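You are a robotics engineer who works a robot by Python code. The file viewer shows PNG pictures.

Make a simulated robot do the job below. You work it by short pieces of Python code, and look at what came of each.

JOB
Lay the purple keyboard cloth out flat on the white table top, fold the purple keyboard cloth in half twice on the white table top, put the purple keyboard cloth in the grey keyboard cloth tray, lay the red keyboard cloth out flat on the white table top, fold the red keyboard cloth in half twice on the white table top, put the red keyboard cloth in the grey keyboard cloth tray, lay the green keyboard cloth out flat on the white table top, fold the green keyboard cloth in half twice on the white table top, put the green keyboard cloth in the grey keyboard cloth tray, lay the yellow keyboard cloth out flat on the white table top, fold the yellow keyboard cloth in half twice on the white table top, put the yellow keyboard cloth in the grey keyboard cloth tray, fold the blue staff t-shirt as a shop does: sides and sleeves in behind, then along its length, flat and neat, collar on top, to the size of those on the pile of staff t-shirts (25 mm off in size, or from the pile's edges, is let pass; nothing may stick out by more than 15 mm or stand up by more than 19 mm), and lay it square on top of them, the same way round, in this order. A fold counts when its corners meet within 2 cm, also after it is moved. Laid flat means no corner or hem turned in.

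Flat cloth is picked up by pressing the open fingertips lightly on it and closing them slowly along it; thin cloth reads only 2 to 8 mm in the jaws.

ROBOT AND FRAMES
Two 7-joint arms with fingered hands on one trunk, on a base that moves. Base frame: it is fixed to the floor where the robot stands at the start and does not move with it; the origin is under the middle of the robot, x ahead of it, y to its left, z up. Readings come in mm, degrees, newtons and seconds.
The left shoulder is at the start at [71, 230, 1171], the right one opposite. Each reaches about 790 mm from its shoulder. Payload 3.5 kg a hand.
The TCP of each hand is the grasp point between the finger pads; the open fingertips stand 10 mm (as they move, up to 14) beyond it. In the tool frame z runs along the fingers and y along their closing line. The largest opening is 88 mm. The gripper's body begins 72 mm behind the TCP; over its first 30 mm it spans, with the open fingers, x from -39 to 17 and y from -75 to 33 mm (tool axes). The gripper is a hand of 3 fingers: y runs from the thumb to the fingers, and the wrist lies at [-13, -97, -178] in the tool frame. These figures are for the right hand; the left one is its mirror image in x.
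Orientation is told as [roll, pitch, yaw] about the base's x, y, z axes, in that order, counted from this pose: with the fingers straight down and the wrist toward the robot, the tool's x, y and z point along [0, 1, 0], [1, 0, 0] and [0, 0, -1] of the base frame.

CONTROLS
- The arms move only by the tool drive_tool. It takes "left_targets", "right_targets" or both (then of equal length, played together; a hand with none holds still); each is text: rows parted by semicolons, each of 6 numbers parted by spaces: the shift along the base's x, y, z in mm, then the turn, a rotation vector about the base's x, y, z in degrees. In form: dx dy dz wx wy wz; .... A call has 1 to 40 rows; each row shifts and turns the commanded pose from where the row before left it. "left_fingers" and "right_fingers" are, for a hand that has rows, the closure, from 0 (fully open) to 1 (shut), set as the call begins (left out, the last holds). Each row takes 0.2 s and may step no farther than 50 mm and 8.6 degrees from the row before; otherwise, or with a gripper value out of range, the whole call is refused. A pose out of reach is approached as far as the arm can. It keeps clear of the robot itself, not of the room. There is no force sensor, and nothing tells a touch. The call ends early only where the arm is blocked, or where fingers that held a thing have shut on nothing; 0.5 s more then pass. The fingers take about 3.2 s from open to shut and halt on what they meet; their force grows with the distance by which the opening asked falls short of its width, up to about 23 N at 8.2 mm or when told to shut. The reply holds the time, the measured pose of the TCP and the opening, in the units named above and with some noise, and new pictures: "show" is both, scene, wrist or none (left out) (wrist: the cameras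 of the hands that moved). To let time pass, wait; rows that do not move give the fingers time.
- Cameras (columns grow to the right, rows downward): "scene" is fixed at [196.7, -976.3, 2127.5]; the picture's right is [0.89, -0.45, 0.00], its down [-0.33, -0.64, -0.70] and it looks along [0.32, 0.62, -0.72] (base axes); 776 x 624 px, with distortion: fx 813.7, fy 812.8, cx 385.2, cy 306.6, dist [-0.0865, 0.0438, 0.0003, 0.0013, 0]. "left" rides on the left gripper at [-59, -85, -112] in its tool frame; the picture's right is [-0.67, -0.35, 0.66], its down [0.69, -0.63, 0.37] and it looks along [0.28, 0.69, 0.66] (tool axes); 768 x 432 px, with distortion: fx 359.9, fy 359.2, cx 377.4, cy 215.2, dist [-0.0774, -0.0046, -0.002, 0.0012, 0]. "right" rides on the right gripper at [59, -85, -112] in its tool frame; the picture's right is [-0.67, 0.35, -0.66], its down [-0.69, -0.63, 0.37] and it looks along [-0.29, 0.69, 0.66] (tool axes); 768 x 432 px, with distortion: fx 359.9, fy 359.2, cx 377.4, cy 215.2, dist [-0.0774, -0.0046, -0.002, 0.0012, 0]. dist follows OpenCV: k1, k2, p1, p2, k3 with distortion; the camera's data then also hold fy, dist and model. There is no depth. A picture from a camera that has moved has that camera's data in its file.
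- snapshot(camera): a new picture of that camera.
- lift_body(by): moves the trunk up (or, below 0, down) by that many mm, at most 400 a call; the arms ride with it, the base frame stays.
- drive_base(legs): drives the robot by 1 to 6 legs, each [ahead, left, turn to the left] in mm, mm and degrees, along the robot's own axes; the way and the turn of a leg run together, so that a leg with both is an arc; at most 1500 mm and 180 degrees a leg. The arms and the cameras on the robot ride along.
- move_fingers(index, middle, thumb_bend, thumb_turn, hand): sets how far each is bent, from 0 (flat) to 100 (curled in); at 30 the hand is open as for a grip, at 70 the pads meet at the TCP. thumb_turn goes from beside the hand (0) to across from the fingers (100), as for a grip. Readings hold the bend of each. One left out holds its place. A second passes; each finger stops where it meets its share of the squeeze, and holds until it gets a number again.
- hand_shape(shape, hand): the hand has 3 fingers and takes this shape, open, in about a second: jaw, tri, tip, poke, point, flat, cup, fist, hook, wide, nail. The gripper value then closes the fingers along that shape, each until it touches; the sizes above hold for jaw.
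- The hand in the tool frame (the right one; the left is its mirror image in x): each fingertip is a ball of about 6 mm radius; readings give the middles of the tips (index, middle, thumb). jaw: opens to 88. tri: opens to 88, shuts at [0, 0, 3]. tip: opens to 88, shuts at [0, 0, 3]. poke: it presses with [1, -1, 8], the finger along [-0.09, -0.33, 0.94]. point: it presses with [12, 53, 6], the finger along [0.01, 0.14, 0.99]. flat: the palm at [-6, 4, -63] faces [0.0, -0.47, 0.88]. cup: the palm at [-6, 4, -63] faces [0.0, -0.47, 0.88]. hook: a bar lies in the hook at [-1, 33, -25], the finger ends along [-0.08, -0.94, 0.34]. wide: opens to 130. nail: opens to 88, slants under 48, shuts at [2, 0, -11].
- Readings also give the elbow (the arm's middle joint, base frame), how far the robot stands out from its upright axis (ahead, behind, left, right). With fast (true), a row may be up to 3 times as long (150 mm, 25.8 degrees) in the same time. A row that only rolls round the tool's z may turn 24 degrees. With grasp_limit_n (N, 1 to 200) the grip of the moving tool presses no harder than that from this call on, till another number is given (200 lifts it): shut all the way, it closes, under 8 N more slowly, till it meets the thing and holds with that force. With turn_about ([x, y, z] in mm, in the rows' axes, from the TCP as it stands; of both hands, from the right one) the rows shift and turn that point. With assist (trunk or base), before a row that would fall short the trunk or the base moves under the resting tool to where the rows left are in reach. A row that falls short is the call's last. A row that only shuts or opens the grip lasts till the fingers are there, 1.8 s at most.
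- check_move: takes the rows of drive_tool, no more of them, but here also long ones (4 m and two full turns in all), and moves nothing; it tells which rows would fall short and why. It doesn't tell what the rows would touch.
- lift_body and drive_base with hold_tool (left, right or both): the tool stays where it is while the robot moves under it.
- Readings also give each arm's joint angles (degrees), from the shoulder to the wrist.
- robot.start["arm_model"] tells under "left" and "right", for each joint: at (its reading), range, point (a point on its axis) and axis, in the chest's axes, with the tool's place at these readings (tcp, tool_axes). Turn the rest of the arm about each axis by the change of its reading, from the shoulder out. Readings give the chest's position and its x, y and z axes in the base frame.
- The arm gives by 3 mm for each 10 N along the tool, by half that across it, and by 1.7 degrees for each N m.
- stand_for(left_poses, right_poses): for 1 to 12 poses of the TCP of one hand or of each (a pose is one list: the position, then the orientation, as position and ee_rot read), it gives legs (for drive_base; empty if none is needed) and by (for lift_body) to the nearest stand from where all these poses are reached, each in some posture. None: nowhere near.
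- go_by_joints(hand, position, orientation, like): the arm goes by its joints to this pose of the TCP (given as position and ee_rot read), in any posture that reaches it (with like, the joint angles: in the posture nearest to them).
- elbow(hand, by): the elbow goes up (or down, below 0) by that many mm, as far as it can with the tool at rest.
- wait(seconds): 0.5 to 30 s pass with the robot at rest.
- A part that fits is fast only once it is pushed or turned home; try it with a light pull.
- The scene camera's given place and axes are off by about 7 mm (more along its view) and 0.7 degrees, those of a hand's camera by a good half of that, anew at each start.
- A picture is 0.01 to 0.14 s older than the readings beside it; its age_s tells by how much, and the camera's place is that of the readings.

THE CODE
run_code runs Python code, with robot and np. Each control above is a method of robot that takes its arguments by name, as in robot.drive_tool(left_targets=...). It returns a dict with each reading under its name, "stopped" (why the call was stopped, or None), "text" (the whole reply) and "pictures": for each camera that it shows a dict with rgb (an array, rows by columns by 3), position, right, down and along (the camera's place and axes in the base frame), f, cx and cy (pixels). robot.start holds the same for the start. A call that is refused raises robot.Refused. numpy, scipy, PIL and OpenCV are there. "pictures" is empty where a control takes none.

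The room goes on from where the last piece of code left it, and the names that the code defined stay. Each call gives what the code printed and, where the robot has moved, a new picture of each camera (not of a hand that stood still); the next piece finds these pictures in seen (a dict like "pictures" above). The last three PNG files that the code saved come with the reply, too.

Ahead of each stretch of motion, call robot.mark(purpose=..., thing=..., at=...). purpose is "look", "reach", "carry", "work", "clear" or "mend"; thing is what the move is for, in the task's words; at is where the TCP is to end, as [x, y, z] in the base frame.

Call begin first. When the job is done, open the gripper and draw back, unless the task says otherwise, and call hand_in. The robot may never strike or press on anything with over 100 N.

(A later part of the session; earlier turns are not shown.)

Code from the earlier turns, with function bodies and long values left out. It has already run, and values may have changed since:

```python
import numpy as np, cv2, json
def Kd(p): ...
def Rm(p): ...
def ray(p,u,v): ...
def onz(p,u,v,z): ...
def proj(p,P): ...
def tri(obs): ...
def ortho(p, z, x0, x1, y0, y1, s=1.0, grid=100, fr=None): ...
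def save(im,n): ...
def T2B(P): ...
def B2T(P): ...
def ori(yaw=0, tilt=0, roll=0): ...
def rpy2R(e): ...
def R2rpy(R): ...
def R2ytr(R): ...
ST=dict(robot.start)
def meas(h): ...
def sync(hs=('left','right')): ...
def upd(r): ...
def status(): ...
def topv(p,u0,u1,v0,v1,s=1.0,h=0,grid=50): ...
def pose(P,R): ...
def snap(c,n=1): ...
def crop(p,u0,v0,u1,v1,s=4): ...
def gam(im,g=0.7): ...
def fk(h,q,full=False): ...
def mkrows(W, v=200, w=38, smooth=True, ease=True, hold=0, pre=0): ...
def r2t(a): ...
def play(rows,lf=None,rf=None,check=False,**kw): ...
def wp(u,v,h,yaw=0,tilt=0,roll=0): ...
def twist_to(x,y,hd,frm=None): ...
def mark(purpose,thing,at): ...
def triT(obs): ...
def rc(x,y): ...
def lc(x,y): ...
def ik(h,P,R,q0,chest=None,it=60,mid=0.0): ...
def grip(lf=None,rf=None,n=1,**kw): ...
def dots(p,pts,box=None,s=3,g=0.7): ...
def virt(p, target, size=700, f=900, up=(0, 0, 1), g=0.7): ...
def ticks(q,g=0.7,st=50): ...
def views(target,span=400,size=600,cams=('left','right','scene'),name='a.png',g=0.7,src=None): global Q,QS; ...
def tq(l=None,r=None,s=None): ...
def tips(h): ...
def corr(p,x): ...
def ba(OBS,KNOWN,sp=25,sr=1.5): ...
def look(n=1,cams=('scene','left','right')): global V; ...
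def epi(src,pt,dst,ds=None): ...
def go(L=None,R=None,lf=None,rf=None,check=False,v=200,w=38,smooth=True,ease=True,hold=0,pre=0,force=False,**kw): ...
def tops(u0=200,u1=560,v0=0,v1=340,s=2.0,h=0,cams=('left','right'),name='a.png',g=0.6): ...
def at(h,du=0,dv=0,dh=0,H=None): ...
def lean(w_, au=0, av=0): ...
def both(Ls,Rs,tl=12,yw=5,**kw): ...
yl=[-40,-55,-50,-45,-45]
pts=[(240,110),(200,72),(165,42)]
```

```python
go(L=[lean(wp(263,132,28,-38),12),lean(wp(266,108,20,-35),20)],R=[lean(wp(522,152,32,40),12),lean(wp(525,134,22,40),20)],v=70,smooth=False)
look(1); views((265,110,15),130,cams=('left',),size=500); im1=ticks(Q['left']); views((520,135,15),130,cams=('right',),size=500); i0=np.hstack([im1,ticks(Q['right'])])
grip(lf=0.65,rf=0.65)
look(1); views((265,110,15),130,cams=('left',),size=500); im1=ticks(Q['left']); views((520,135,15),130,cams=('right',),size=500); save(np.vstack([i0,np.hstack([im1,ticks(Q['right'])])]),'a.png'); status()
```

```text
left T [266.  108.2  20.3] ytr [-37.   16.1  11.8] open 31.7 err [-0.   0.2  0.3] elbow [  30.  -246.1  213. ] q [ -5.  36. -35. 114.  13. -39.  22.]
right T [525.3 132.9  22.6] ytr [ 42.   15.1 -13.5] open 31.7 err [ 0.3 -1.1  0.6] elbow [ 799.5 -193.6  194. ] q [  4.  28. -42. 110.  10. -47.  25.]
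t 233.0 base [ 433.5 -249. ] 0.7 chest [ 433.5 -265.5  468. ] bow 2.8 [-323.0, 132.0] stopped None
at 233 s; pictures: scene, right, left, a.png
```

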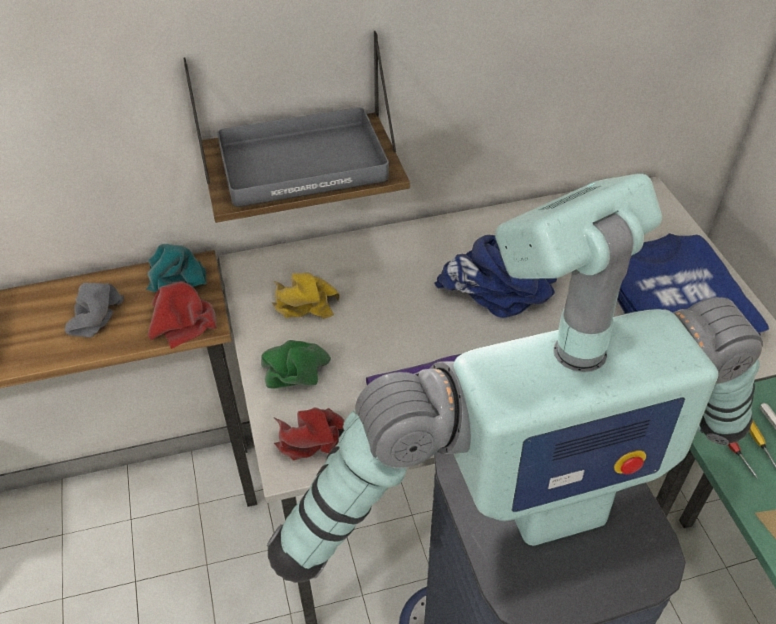

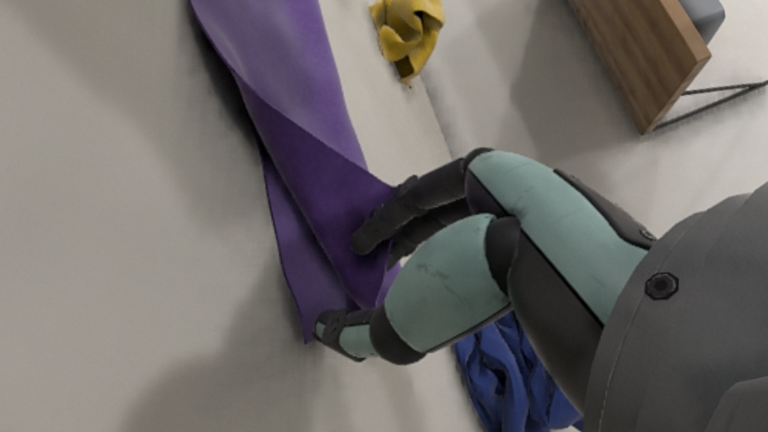

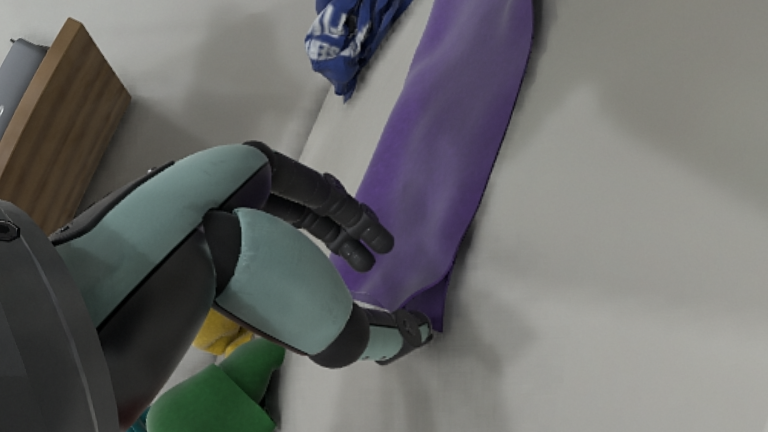

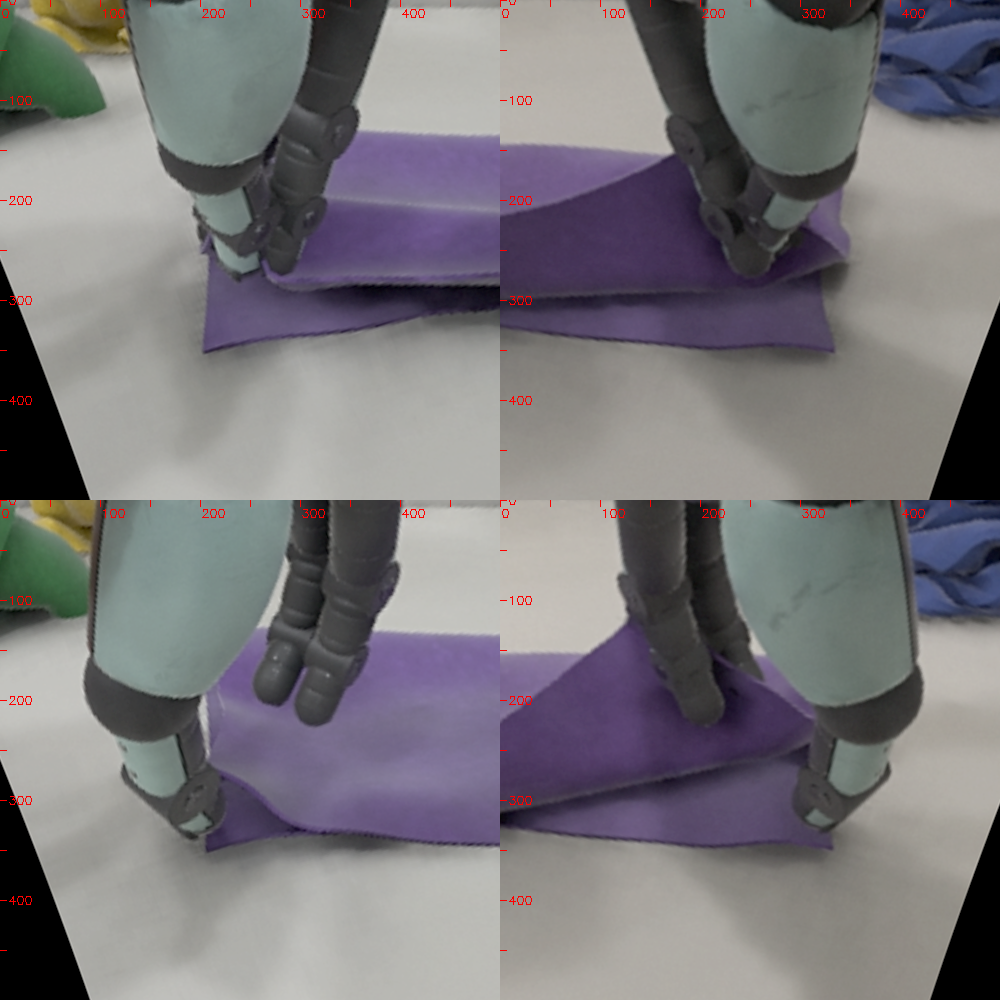

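```python
mark('clear','purple keyboard cloth',(540,130,130))
go(L=[lean(wp(264,100,30,-35),20),lean(wp(258,100,60,-38),15),wp(245,130,130,-45)],R=[lean(wp(532,85,24,40),20),lean(wp(540,70,55,42),15),wp(545,130,130,50)],v=110); status()
look(2); tops(200,580,50,270,s=2.2,h=3)
```

```text
left T [245.1 130.3 130.2] ytr [-45.   -0.   -0.1] open 31.7 err [0.1 0.3 0.2] elbow [ -43.  -126.5  305. ] q [ 20.  57. -36. 123.  69. -67.  26.]
right T [546.  129.2 130.8] ytr [50.1  0.3 -0.2] open 31.1 err [ 1.  -0.8  0.8] elbow [854.7 -96.2 258. ] q [ 22.  43. -37. 122.  65. -80.  30.]
t 235.6 base [ 433.5 -249. ] 0.7 chest [ 433.5 -264.8  468. ] bow 2.8 [-323.0, 132.0] stopped None
at 236 s; pictures: scene, right, left, a.png
```

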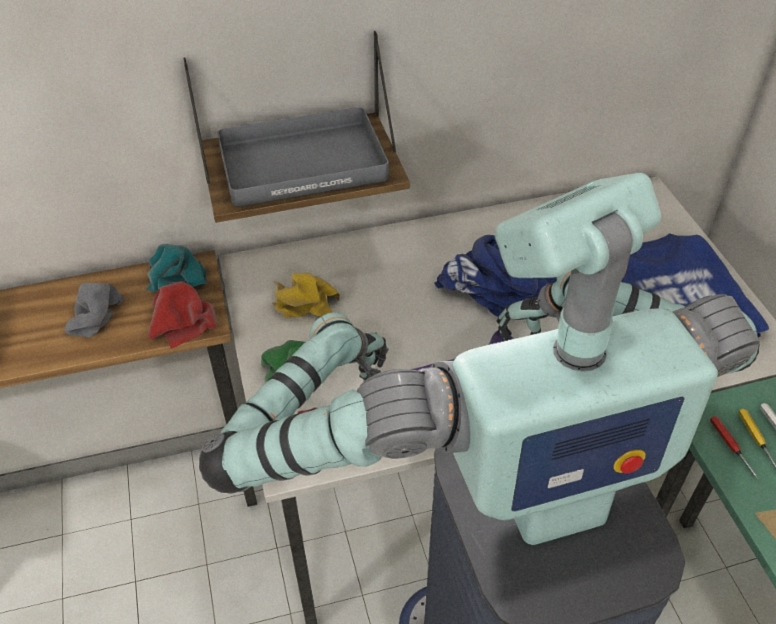

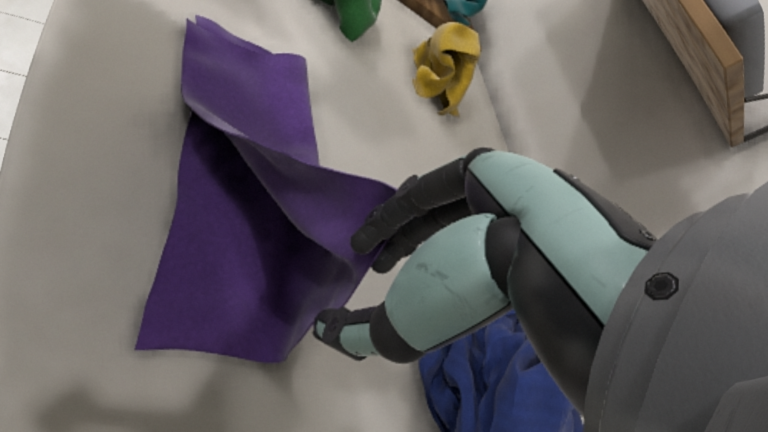

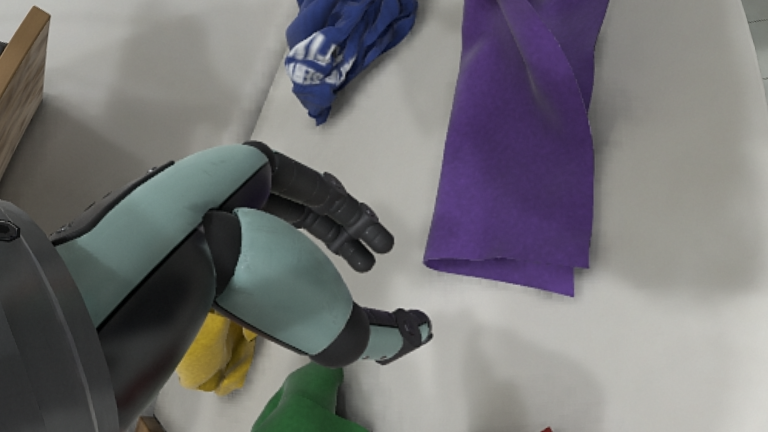

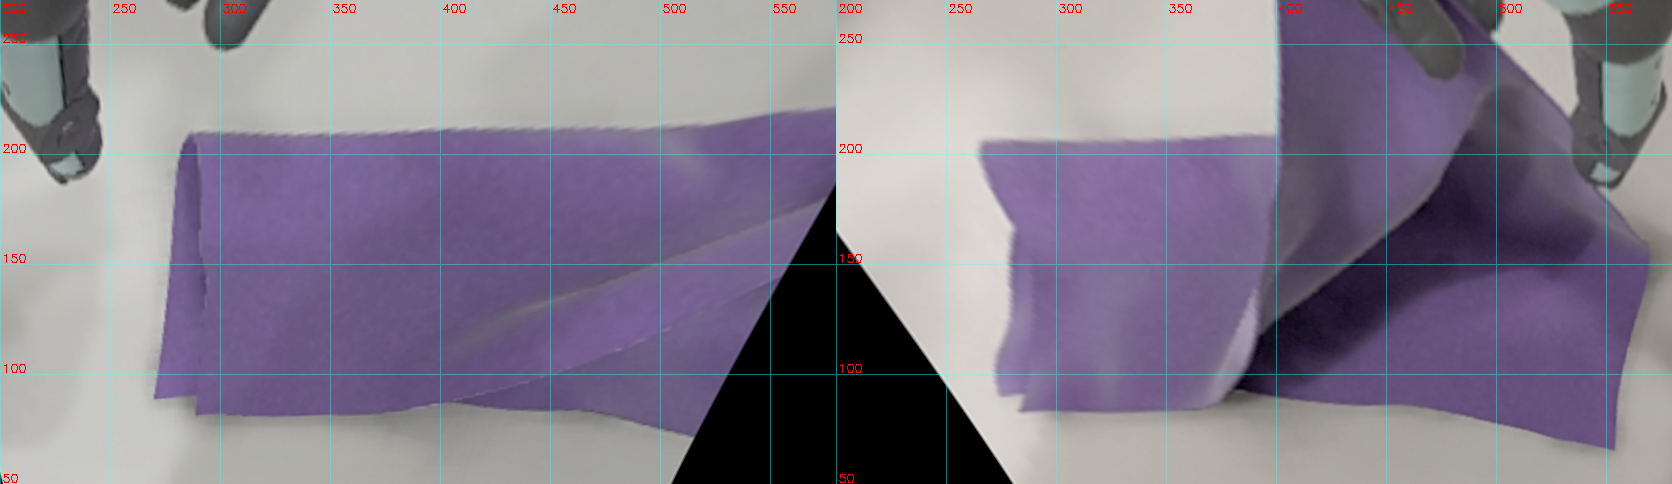

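```python
mark('mend','right top corner of the purple keyboard cloth',(568,108,26))
go(R=[wp(560,175,125,65),wp(568,212,108,80)],v=120)
go(R=[wp(568,192,108,80),wp(568,145,62,80),wp(568,112,28,80)],v=100,smooth=False); print(ST['right_bend'],tips('right'))
look(1); views((545,110,25),170,cams=('left','right'),size=600,g=0.5,name='b.png')
upd(robot.move_fingers(hand='right',index=72,middle=48,thumb_bend=35)); print(ST['right_bend'],tips('right'))
look(1); views((545,110,25),170,cams=('left','right'),size=600,g=0.5)
```

```text
[57.0, 56.0, 56.0, 100.0] [[547.3 110.9  25.8]
 [550.2 124.3  23.9]
 [590.5 107.3  25.5]]
[72.0, 48.0, 35.0, 100.0] [[566.  107.   28. ]
 [540.8 125.1  24.9]
 [612.7 107.4  25.2]]
at 240 s; pictures: scene, right, b.png, a.png
```

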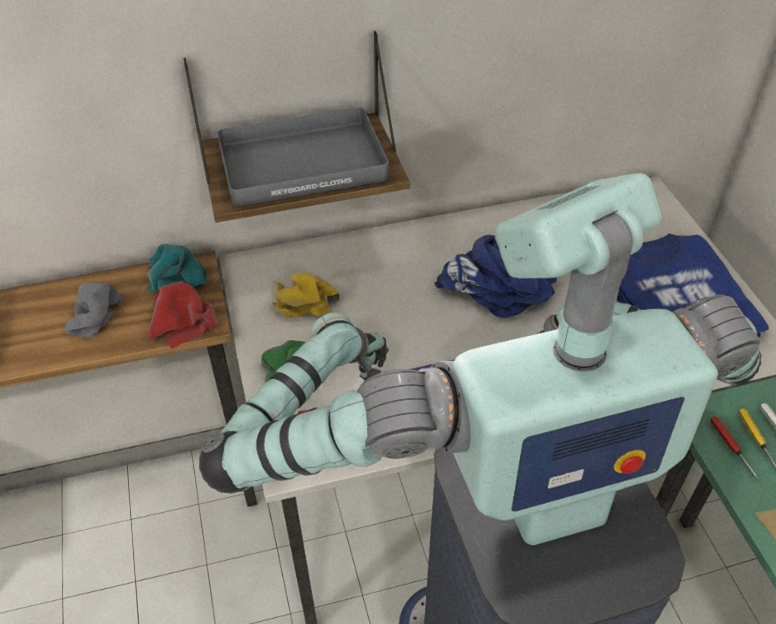

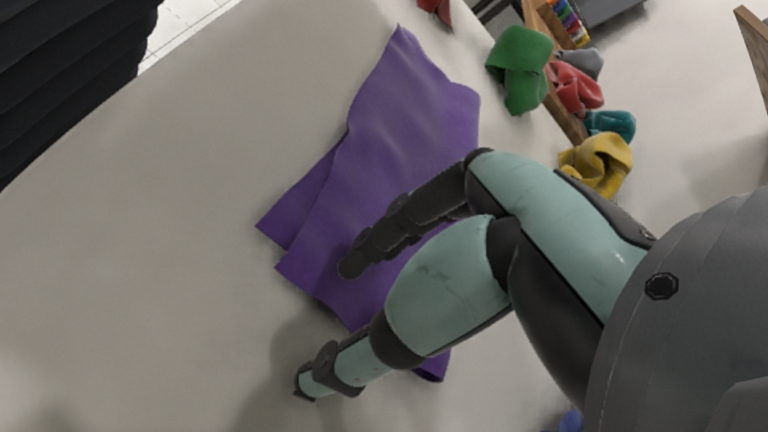

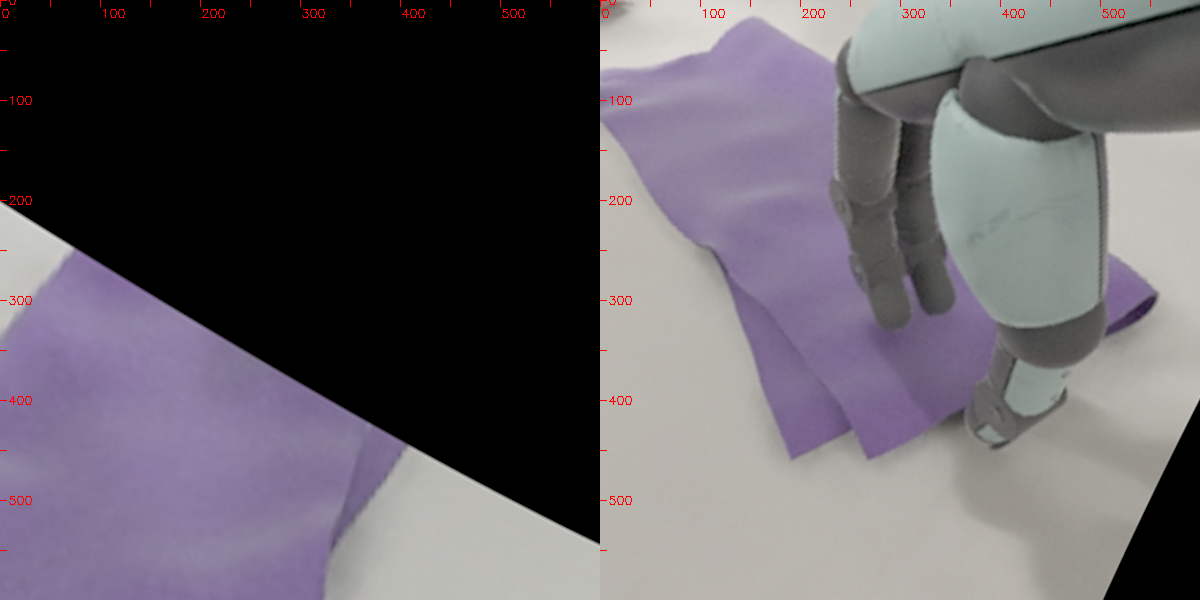

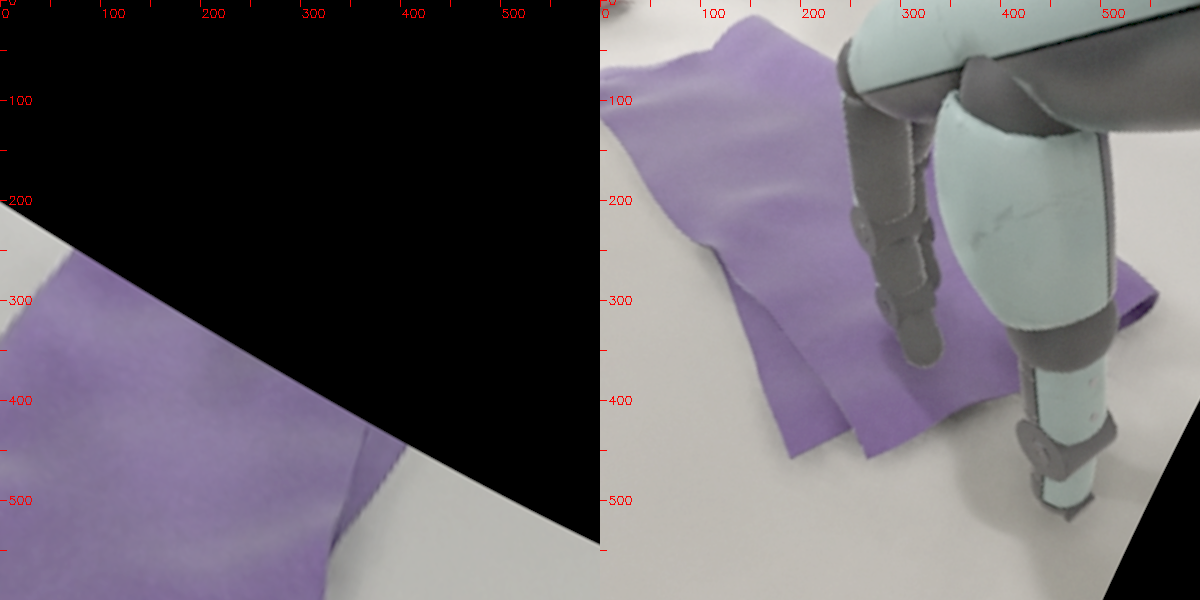

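```python
go(R=[wp(570,112,60,75),wp(590,130,130,55)],rf=0.5,v=150); status()
look(2); tops(230,610,40,260,s=2.2,h=2)
```

```text
left T [245.7 130.6 130.2] ytr [-45.   -0.   -0.1] open 31.7 err [0.7 0.6 0.2] elbow [ -43.3 -125.5  305. ] q [ 20.  57. -36. 123.  69. -67.  27.]
right T [590.3 129.4 130.9] ytr [55.2  0.3 -0.3] open 43.3 err [ 0.3 -0.6  0.9] elbow [ 883.3 -115.8  274. ] q [ 19.  49. -32. 121.  75. -75.  16.]
t 241.9 base [ 433.5 -249. ] 0.7 chest [ 433.7 -264.3  467.8] bow 2.8 [-323.0, 132.0] stopped None
at 242 s; pictures: scene, right, a.png
```

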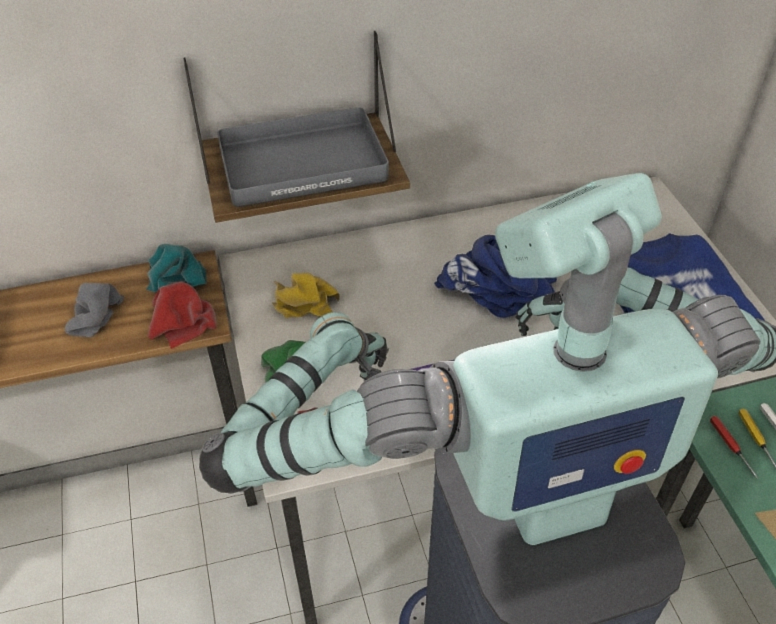

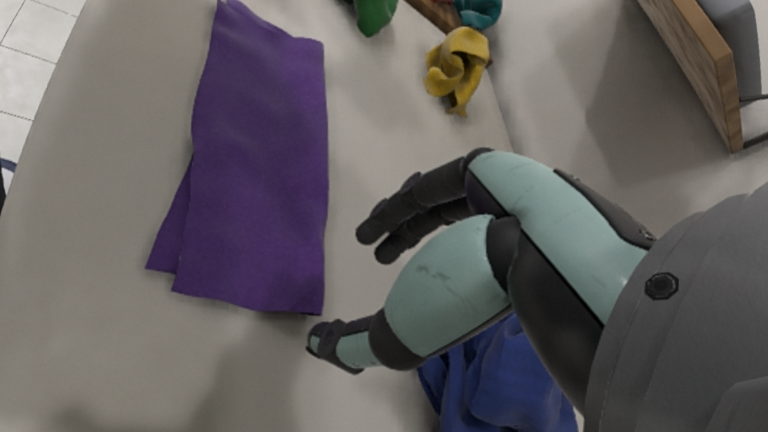

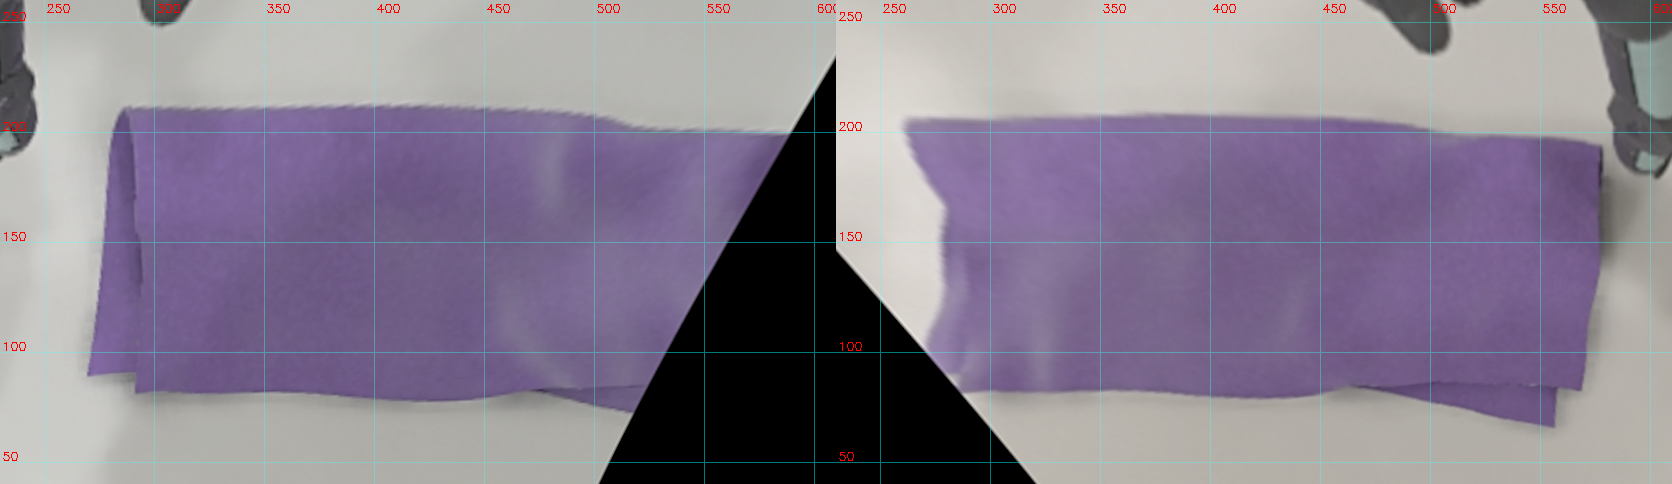

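```python
def thumb_at(h,u,v,z,yaw,tilt=15,k=2):
    R=ori(yaw,tilt); t=np.array(ST[h+'_fingertips'][k]); return (T2B([u,v,z])-R@t,R)
mark('mend','top layer of the purple keyboard cloth',(545,95,12))
go(L=[thumb_at('left',297,86,40,-45),thumb_at('left',298,85.5,14,-45)],R=[thumb_at('right',568,97,40,55),thumb_at('right',567,96,5.5,55)],v=120); print(tips('left'),tips('right'))
go(R=thumb_at('right',567,81,5.5,55),v=40)
go(L=thumb_at('left',298,85.5,5.5,-45),R=thumb_at('right',570,83,45,55),v=80); print(tips('left'))
look(1); tops(230,610,40,260,s=2.2,h=2,name='b.png')
go(L=thumb_at('left',279,88,5.5,-45),v=40)
go(L=[thumb_at('left',277,88,35,-45),wp(270,120,120,-45)],R=[at('right',0,5,20),wp(575,125,120,55)],v=150); status()
look(2); tops(230,610,40,260,s=2.2,h=2)
```

```text
[[331.9 112.3  26.2]
 [321.1 122.5  25.8]
 [298.1  86.1  14.9]] [[520.2 122.8  22.8]
 [527.5 134.5  21.5]
 [566.7  97.1   8.3]]
[[332.6 113.   18.8]
 [321.8 123.3  18.5]
 [298.8  86.3   8.4]]
left T [270.4 120.7 120.1] ytr [-45.3  -0.3   0. ] open 31.8 err [0.4 0.7 0.1] elbow [ -31.5 -117.9  294. ] q [ 22.  54. -41. 124.  64. -69.  32.]
right T [576.  124.6 120.6] ytr [55.2  0.4 -0.2] open 44.7 err [ 1.  -0.4  0.6] elbow [ 870.6 -118.5  260. ] q [ 18.  46. -32. 121.  72. -76.  17.]
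t 250.5 base [ 433.5 -249. ] 0.7 chest [ 433.7 -264.4  467.6] bow 2.8 [-323.0, 132.0] stopped None
at 251 s; pictures: scene, right, left, b.png, a.png
```

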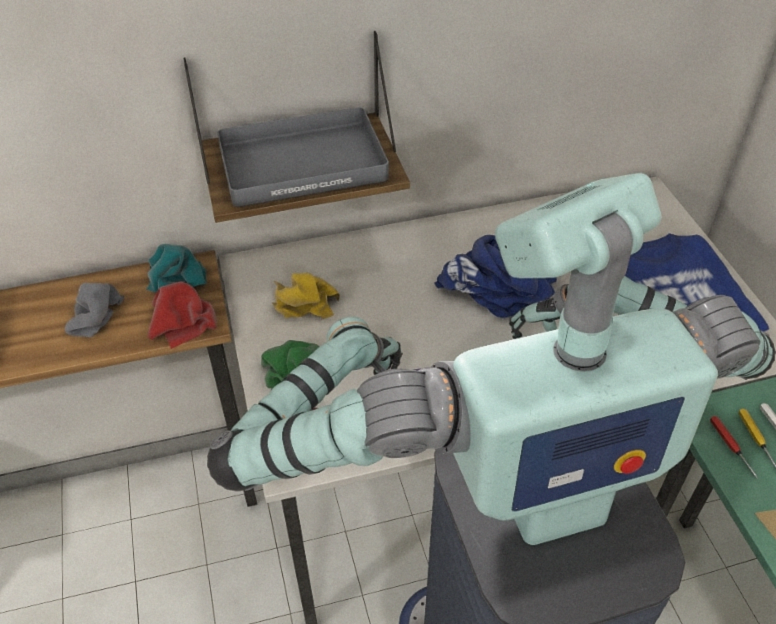

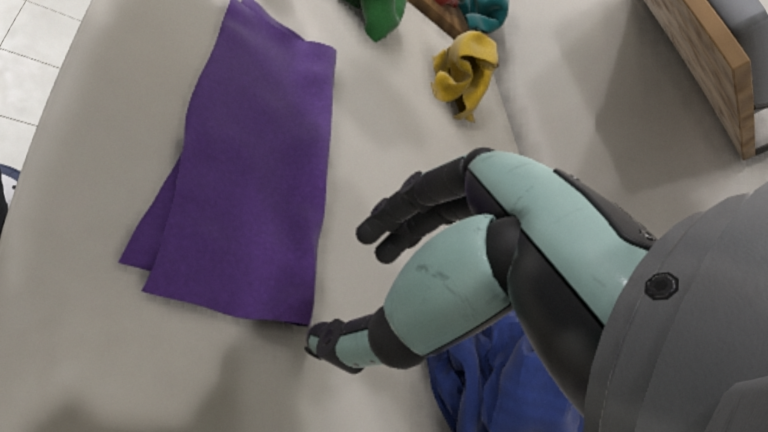

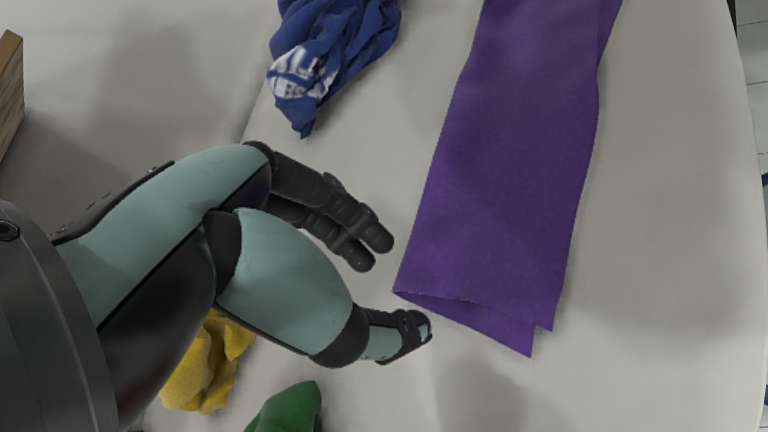

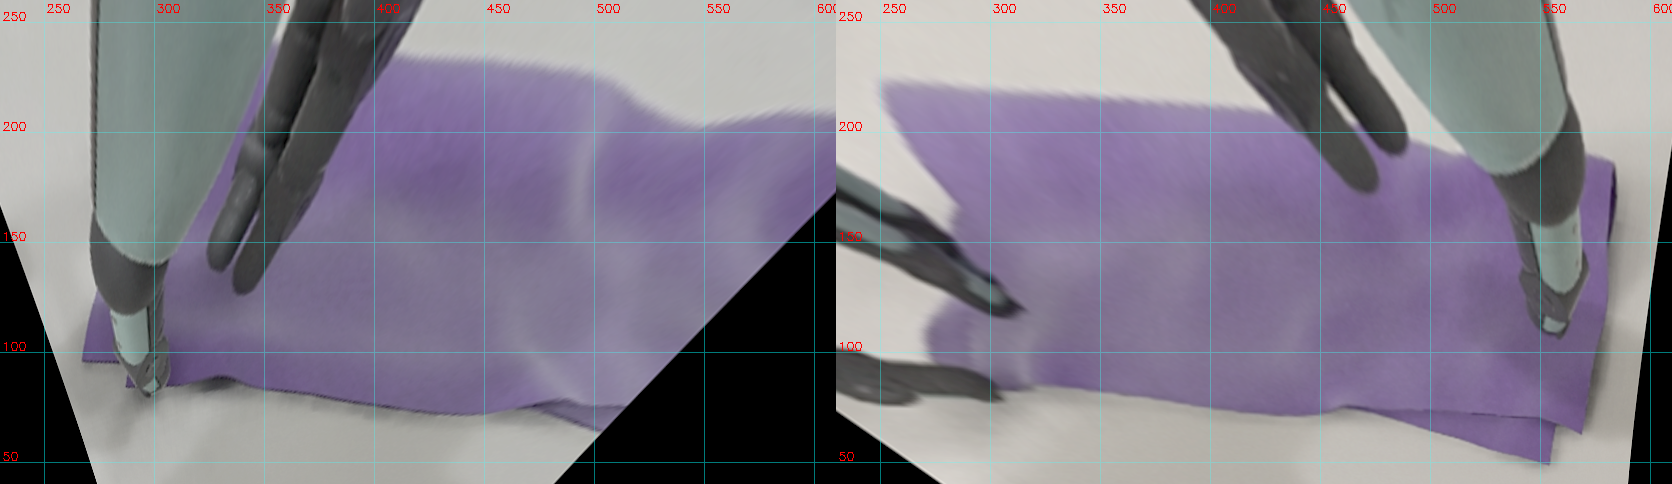

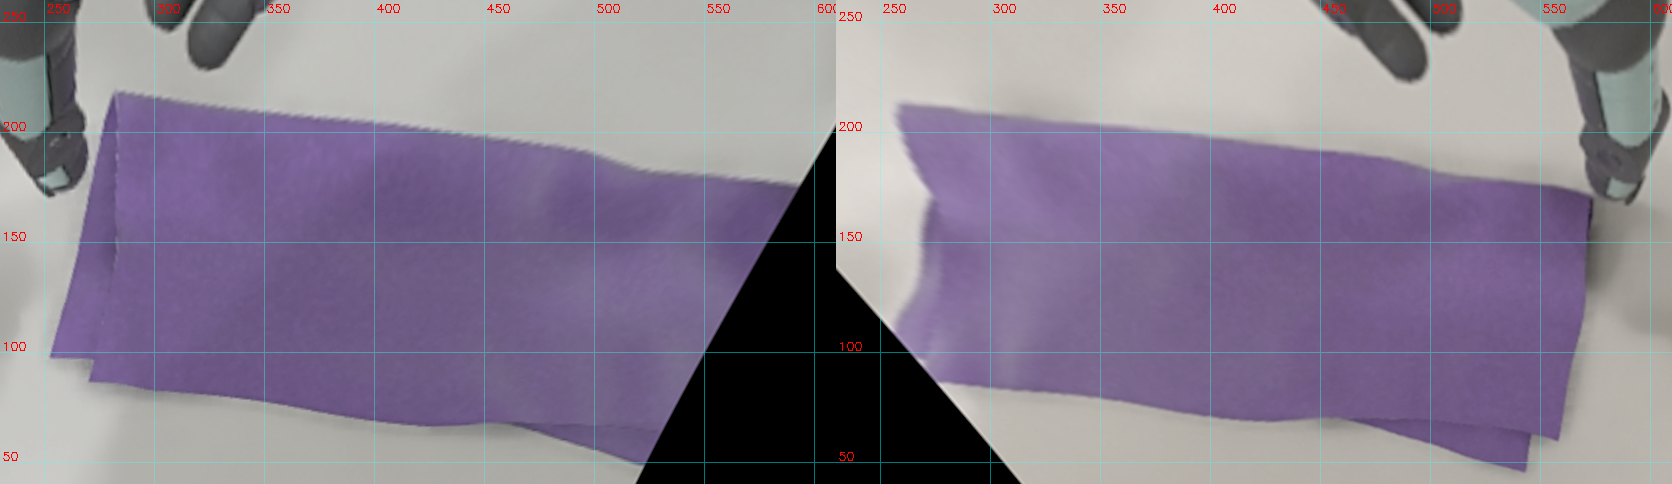

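```python
def clos(op): return float(1-op/87.7)
mark('mend','top corners of the purple keyboard cloth',(555,65,9))
go(L=[wp(273,92,45,-52,2),wp(275,91.5,8.5,-52,2)],R=[wp(557,68,45,40,2),wp(555,66,8.5,38,2)],lf=clos(20),rf=clos(20),v=110); print(tips('left'),tips('right'))
look(1); tops(230,610,30,150,s=2.2,h=2,name='b.png')
grip(lf=1,rf=1); print(tips('left'),tips('right'))
go(L=wp(277,135,58,-50),R=wp(553,105,58,40),v=100); status()
look(1); tops(230,610,20,240,s=2.2,h=2)
```

```text
[[290.9  98.3   8.5]
 [281.8 108.1   8.4]
 [263.2  82.9   8.4]] [[542.2  73.6   9.1]
 [552.3  83.6   8.8]
 [565.6  53.3   8.3]]
[[281.1  90.1   8.9]
 [269.7  99.5   8.2]
 [281.7  98.2  11.9]] [[547.6  65.2   8.3]
 [564.   68.8   8.1]
 [552.4  68.5  10. ]]
left T [277.6 135.5  58.8] ytr [-50.1  -0.   -0.1] open 0.0 err [0.6 0.5 0.8] elbow [ -11.8 -114.8  273. ] q [ 22.  48. -45. 111.  62. -58.  16.]
right T [554.3 104.1  59. ] ytr [40.1  0.4 -0.1] open 0.0 err [ 1.3 -0.9  1. ] elbow [ 825.4 -170.7  210. ] q [  7.  34. -35. 119.  47. -75.  28.]
t 256.2 base [ 433.5 -249. ] 0.7 chest [ 433.7 -264.5  467.6] bow 2.8 [-323.0, 132.0] stopped None
at 256 s; pictures: scene, right, left, b.png, a.png
```

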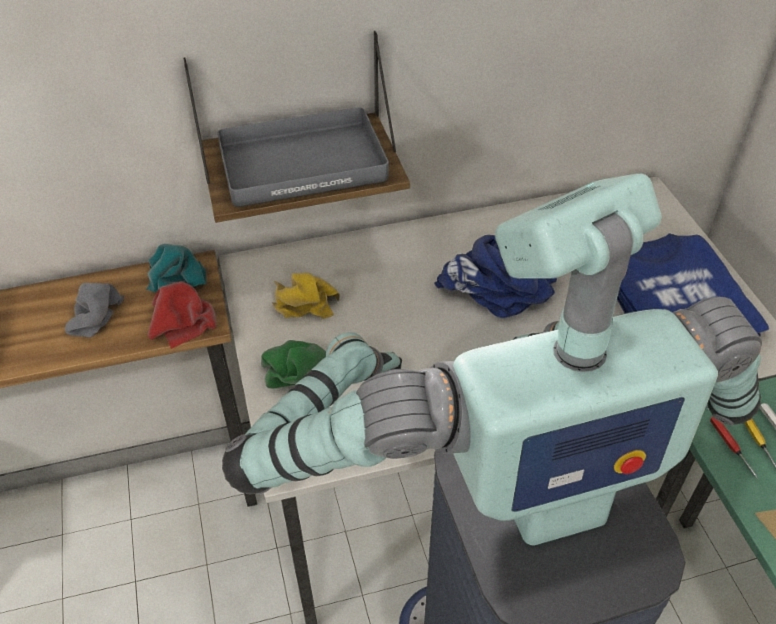

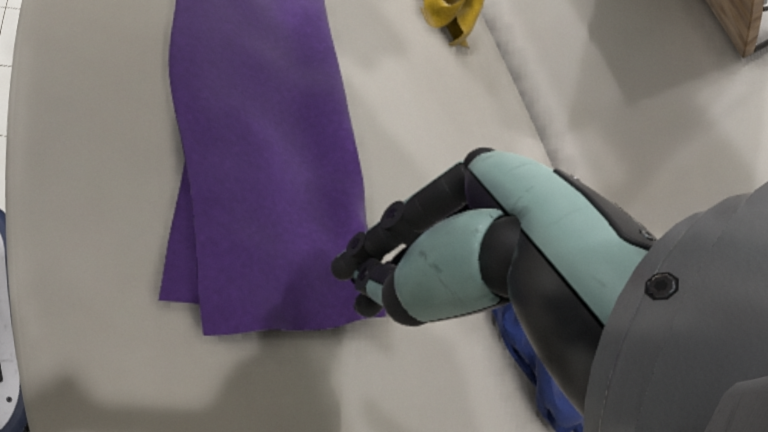

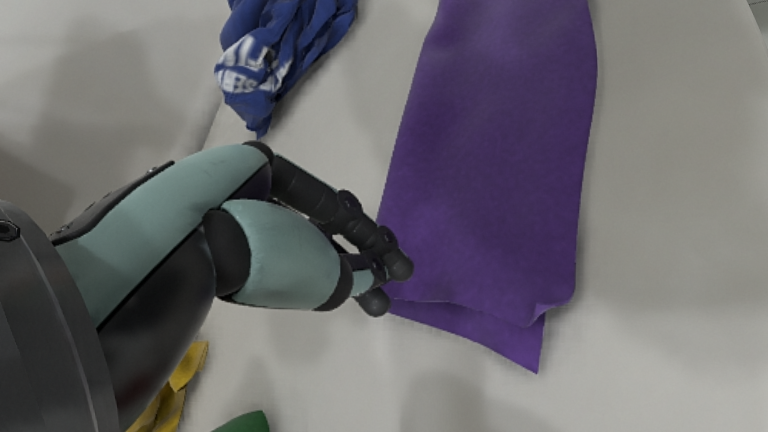

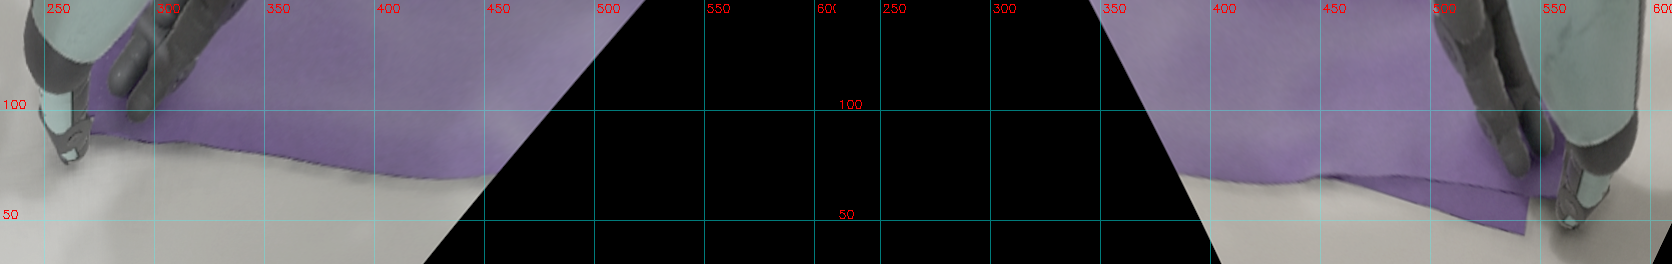

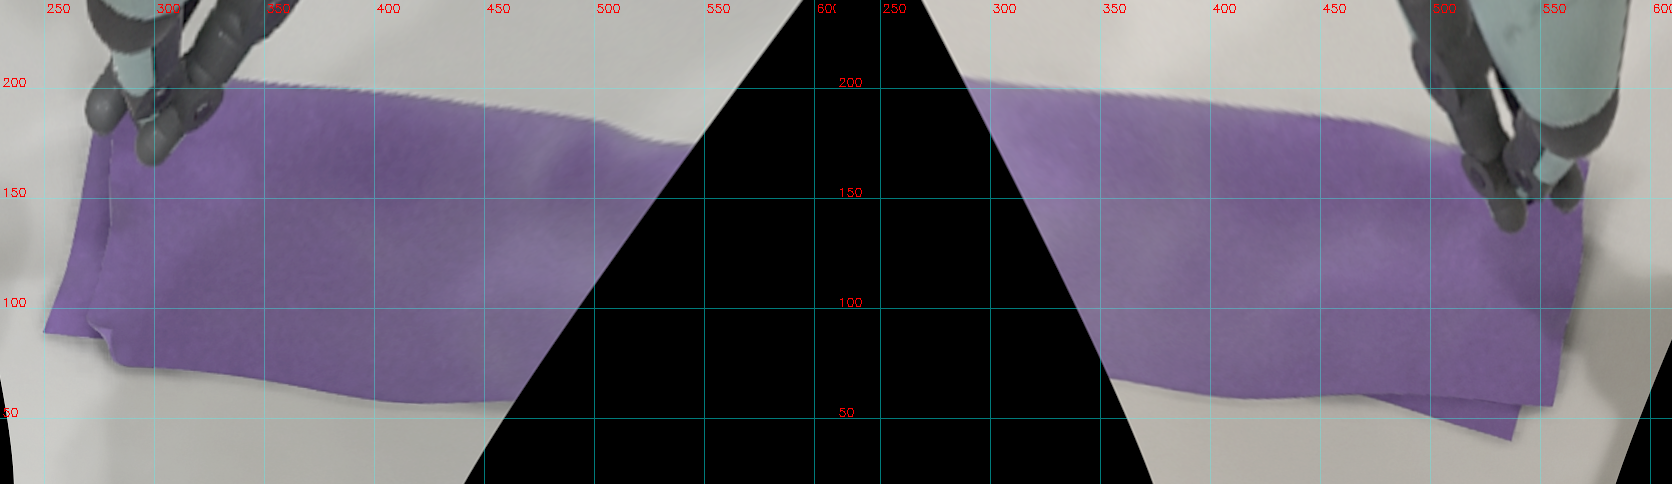

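```python
go(L=[wp(275,100,50,-52,2),wp(275,83,30,-52,2)],R=[wp(551,78,50,38,2),wp(550,64,30,38,2)],lf=clos(31),rf=clos(31),v=70,hold=2); print(ST['left_fingertips'],ST['right_fingertips'])
go(L=at('left',H=9),R=at('right',H=9),v=80); print(tips('left'),tips('right'))
grip(lf=1,rf=1); print(tips('left'),tips('right'))
go(L=wp(277,125,58,-50),R=wp(548,103,58,40),v=100); status()
look(1); tops(230,610,10,240,s=2.2,h=2)
```

```text
[[-5.4, 22.1, 3.3], [10.5, 20.3, 4.3], [0.1, -22.2, 3.3]] [[5.5, 21.0, 2.9], [-8.8, 21.3, 2.8], [0.4, -22.1, 1.9]]
[[296.4  92.5   8.4]
 [286.6 104.2   8.3]
 [258.8  70.3   6.9]] [[533.4  78.    8.1]
 [544.7  85.3   9. ]
 [564.4  45.6   8. ]]
[[289.2  85.8   7.6]
 [272.5  94.3   8.5]
 [275.8  82.4   8.9]] [[542.4  64.7   7.7]
 [553.2  71.7   8.2]
 [547.7  68.1  10.2]]
left T [277.7 126.1  58.6] ytr [-50.2  -0.1  -0.3] open 0.0 err [0.7 1.1 0.6] elbow [ -13.3 -122.3  270. ] q [ 20.  48. -44. 113.  61. -59.  17.]
right T [549.3 102.5  58.9] ytr [40.1  0.2 -0. ] open 0.0 err [ 1.3 -0.5  0.9] elbow [ 820.3 -170.9  207. ] q [  7.  33. -35. 119.  46. -76.  29.]
t 263.7 base [ 433.5 -249. ] 0.7 chest [ 433.6 -264.5  467.3] bow 2.8 [-323.0, 132.0] stopped None
at 264 s; pictures: scene, right, left, a.png
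```

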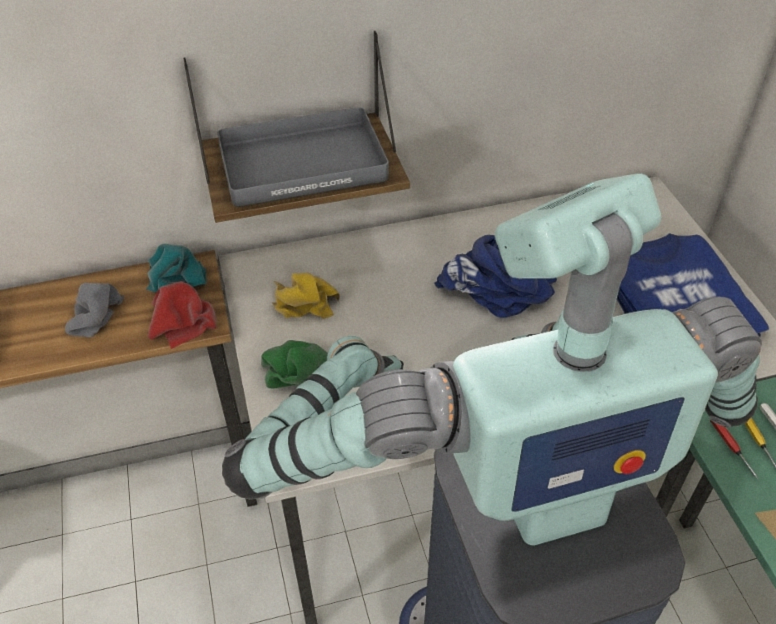

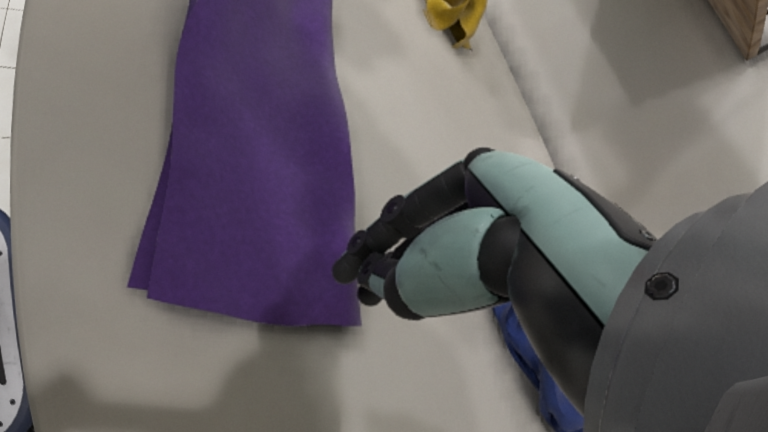

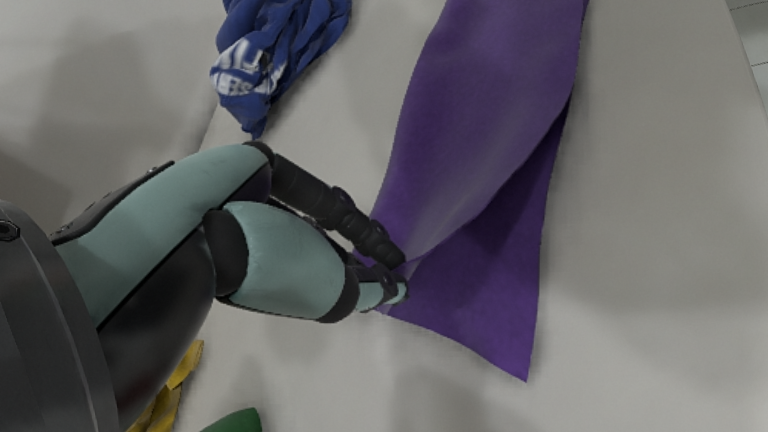

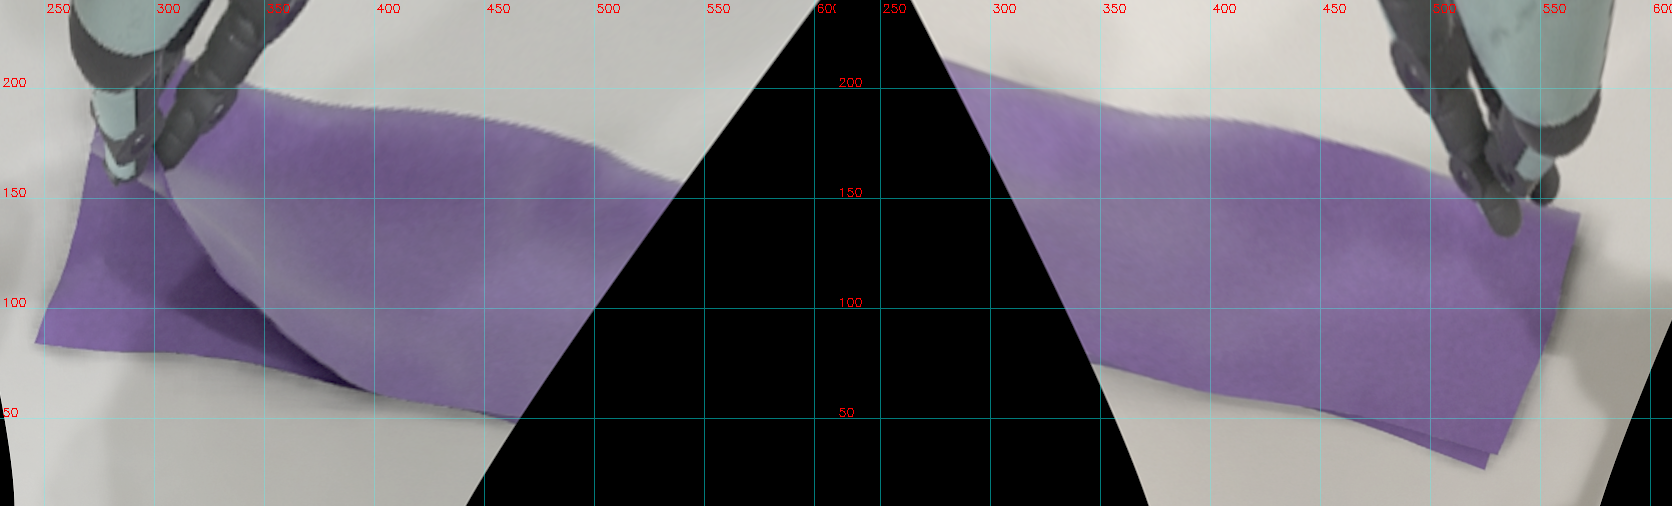

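```python
go(L=[wp(268,106,34,-55),wp(261,94,17,-57)],R=[wp(555,105,80,45),wp(570,105,120,55)],rf=0.45,v=70,smooth=False)
grip(lf=0.62)
go(L=[wp(259,93,45,-57),wp(255,115,120,-50)],v=130); status()
look(2); tops(220,600,10,240,s=2.2,h=2)
```

```text
left T [255.2 116.9 120.4] ytr [-50.5  -0.5  -0.1] open 34.6 err [0.2 1.9 0.4] elbow [ -45.  -121.8  312. ] q [ 22.  58. -41. 123.  70. -64.  22.]
right T [570.9 104.1 120.5] ytr [54.9  0.1 -0.3] open 50.6 err [ 0.9 -0.9  0.5] elbow [ 868.6 -133.2  253. ] q [ 15.  45. -32. 125.  69. -78.  19.]
t 268.5 base [ 433.5 -249. ] 0.7 chest [ 433.7 -264.5  468.5] bow 2.8 [-323.0, 132.0] stopped None
at 269 s; pictures: scene, right, left, a.png
```

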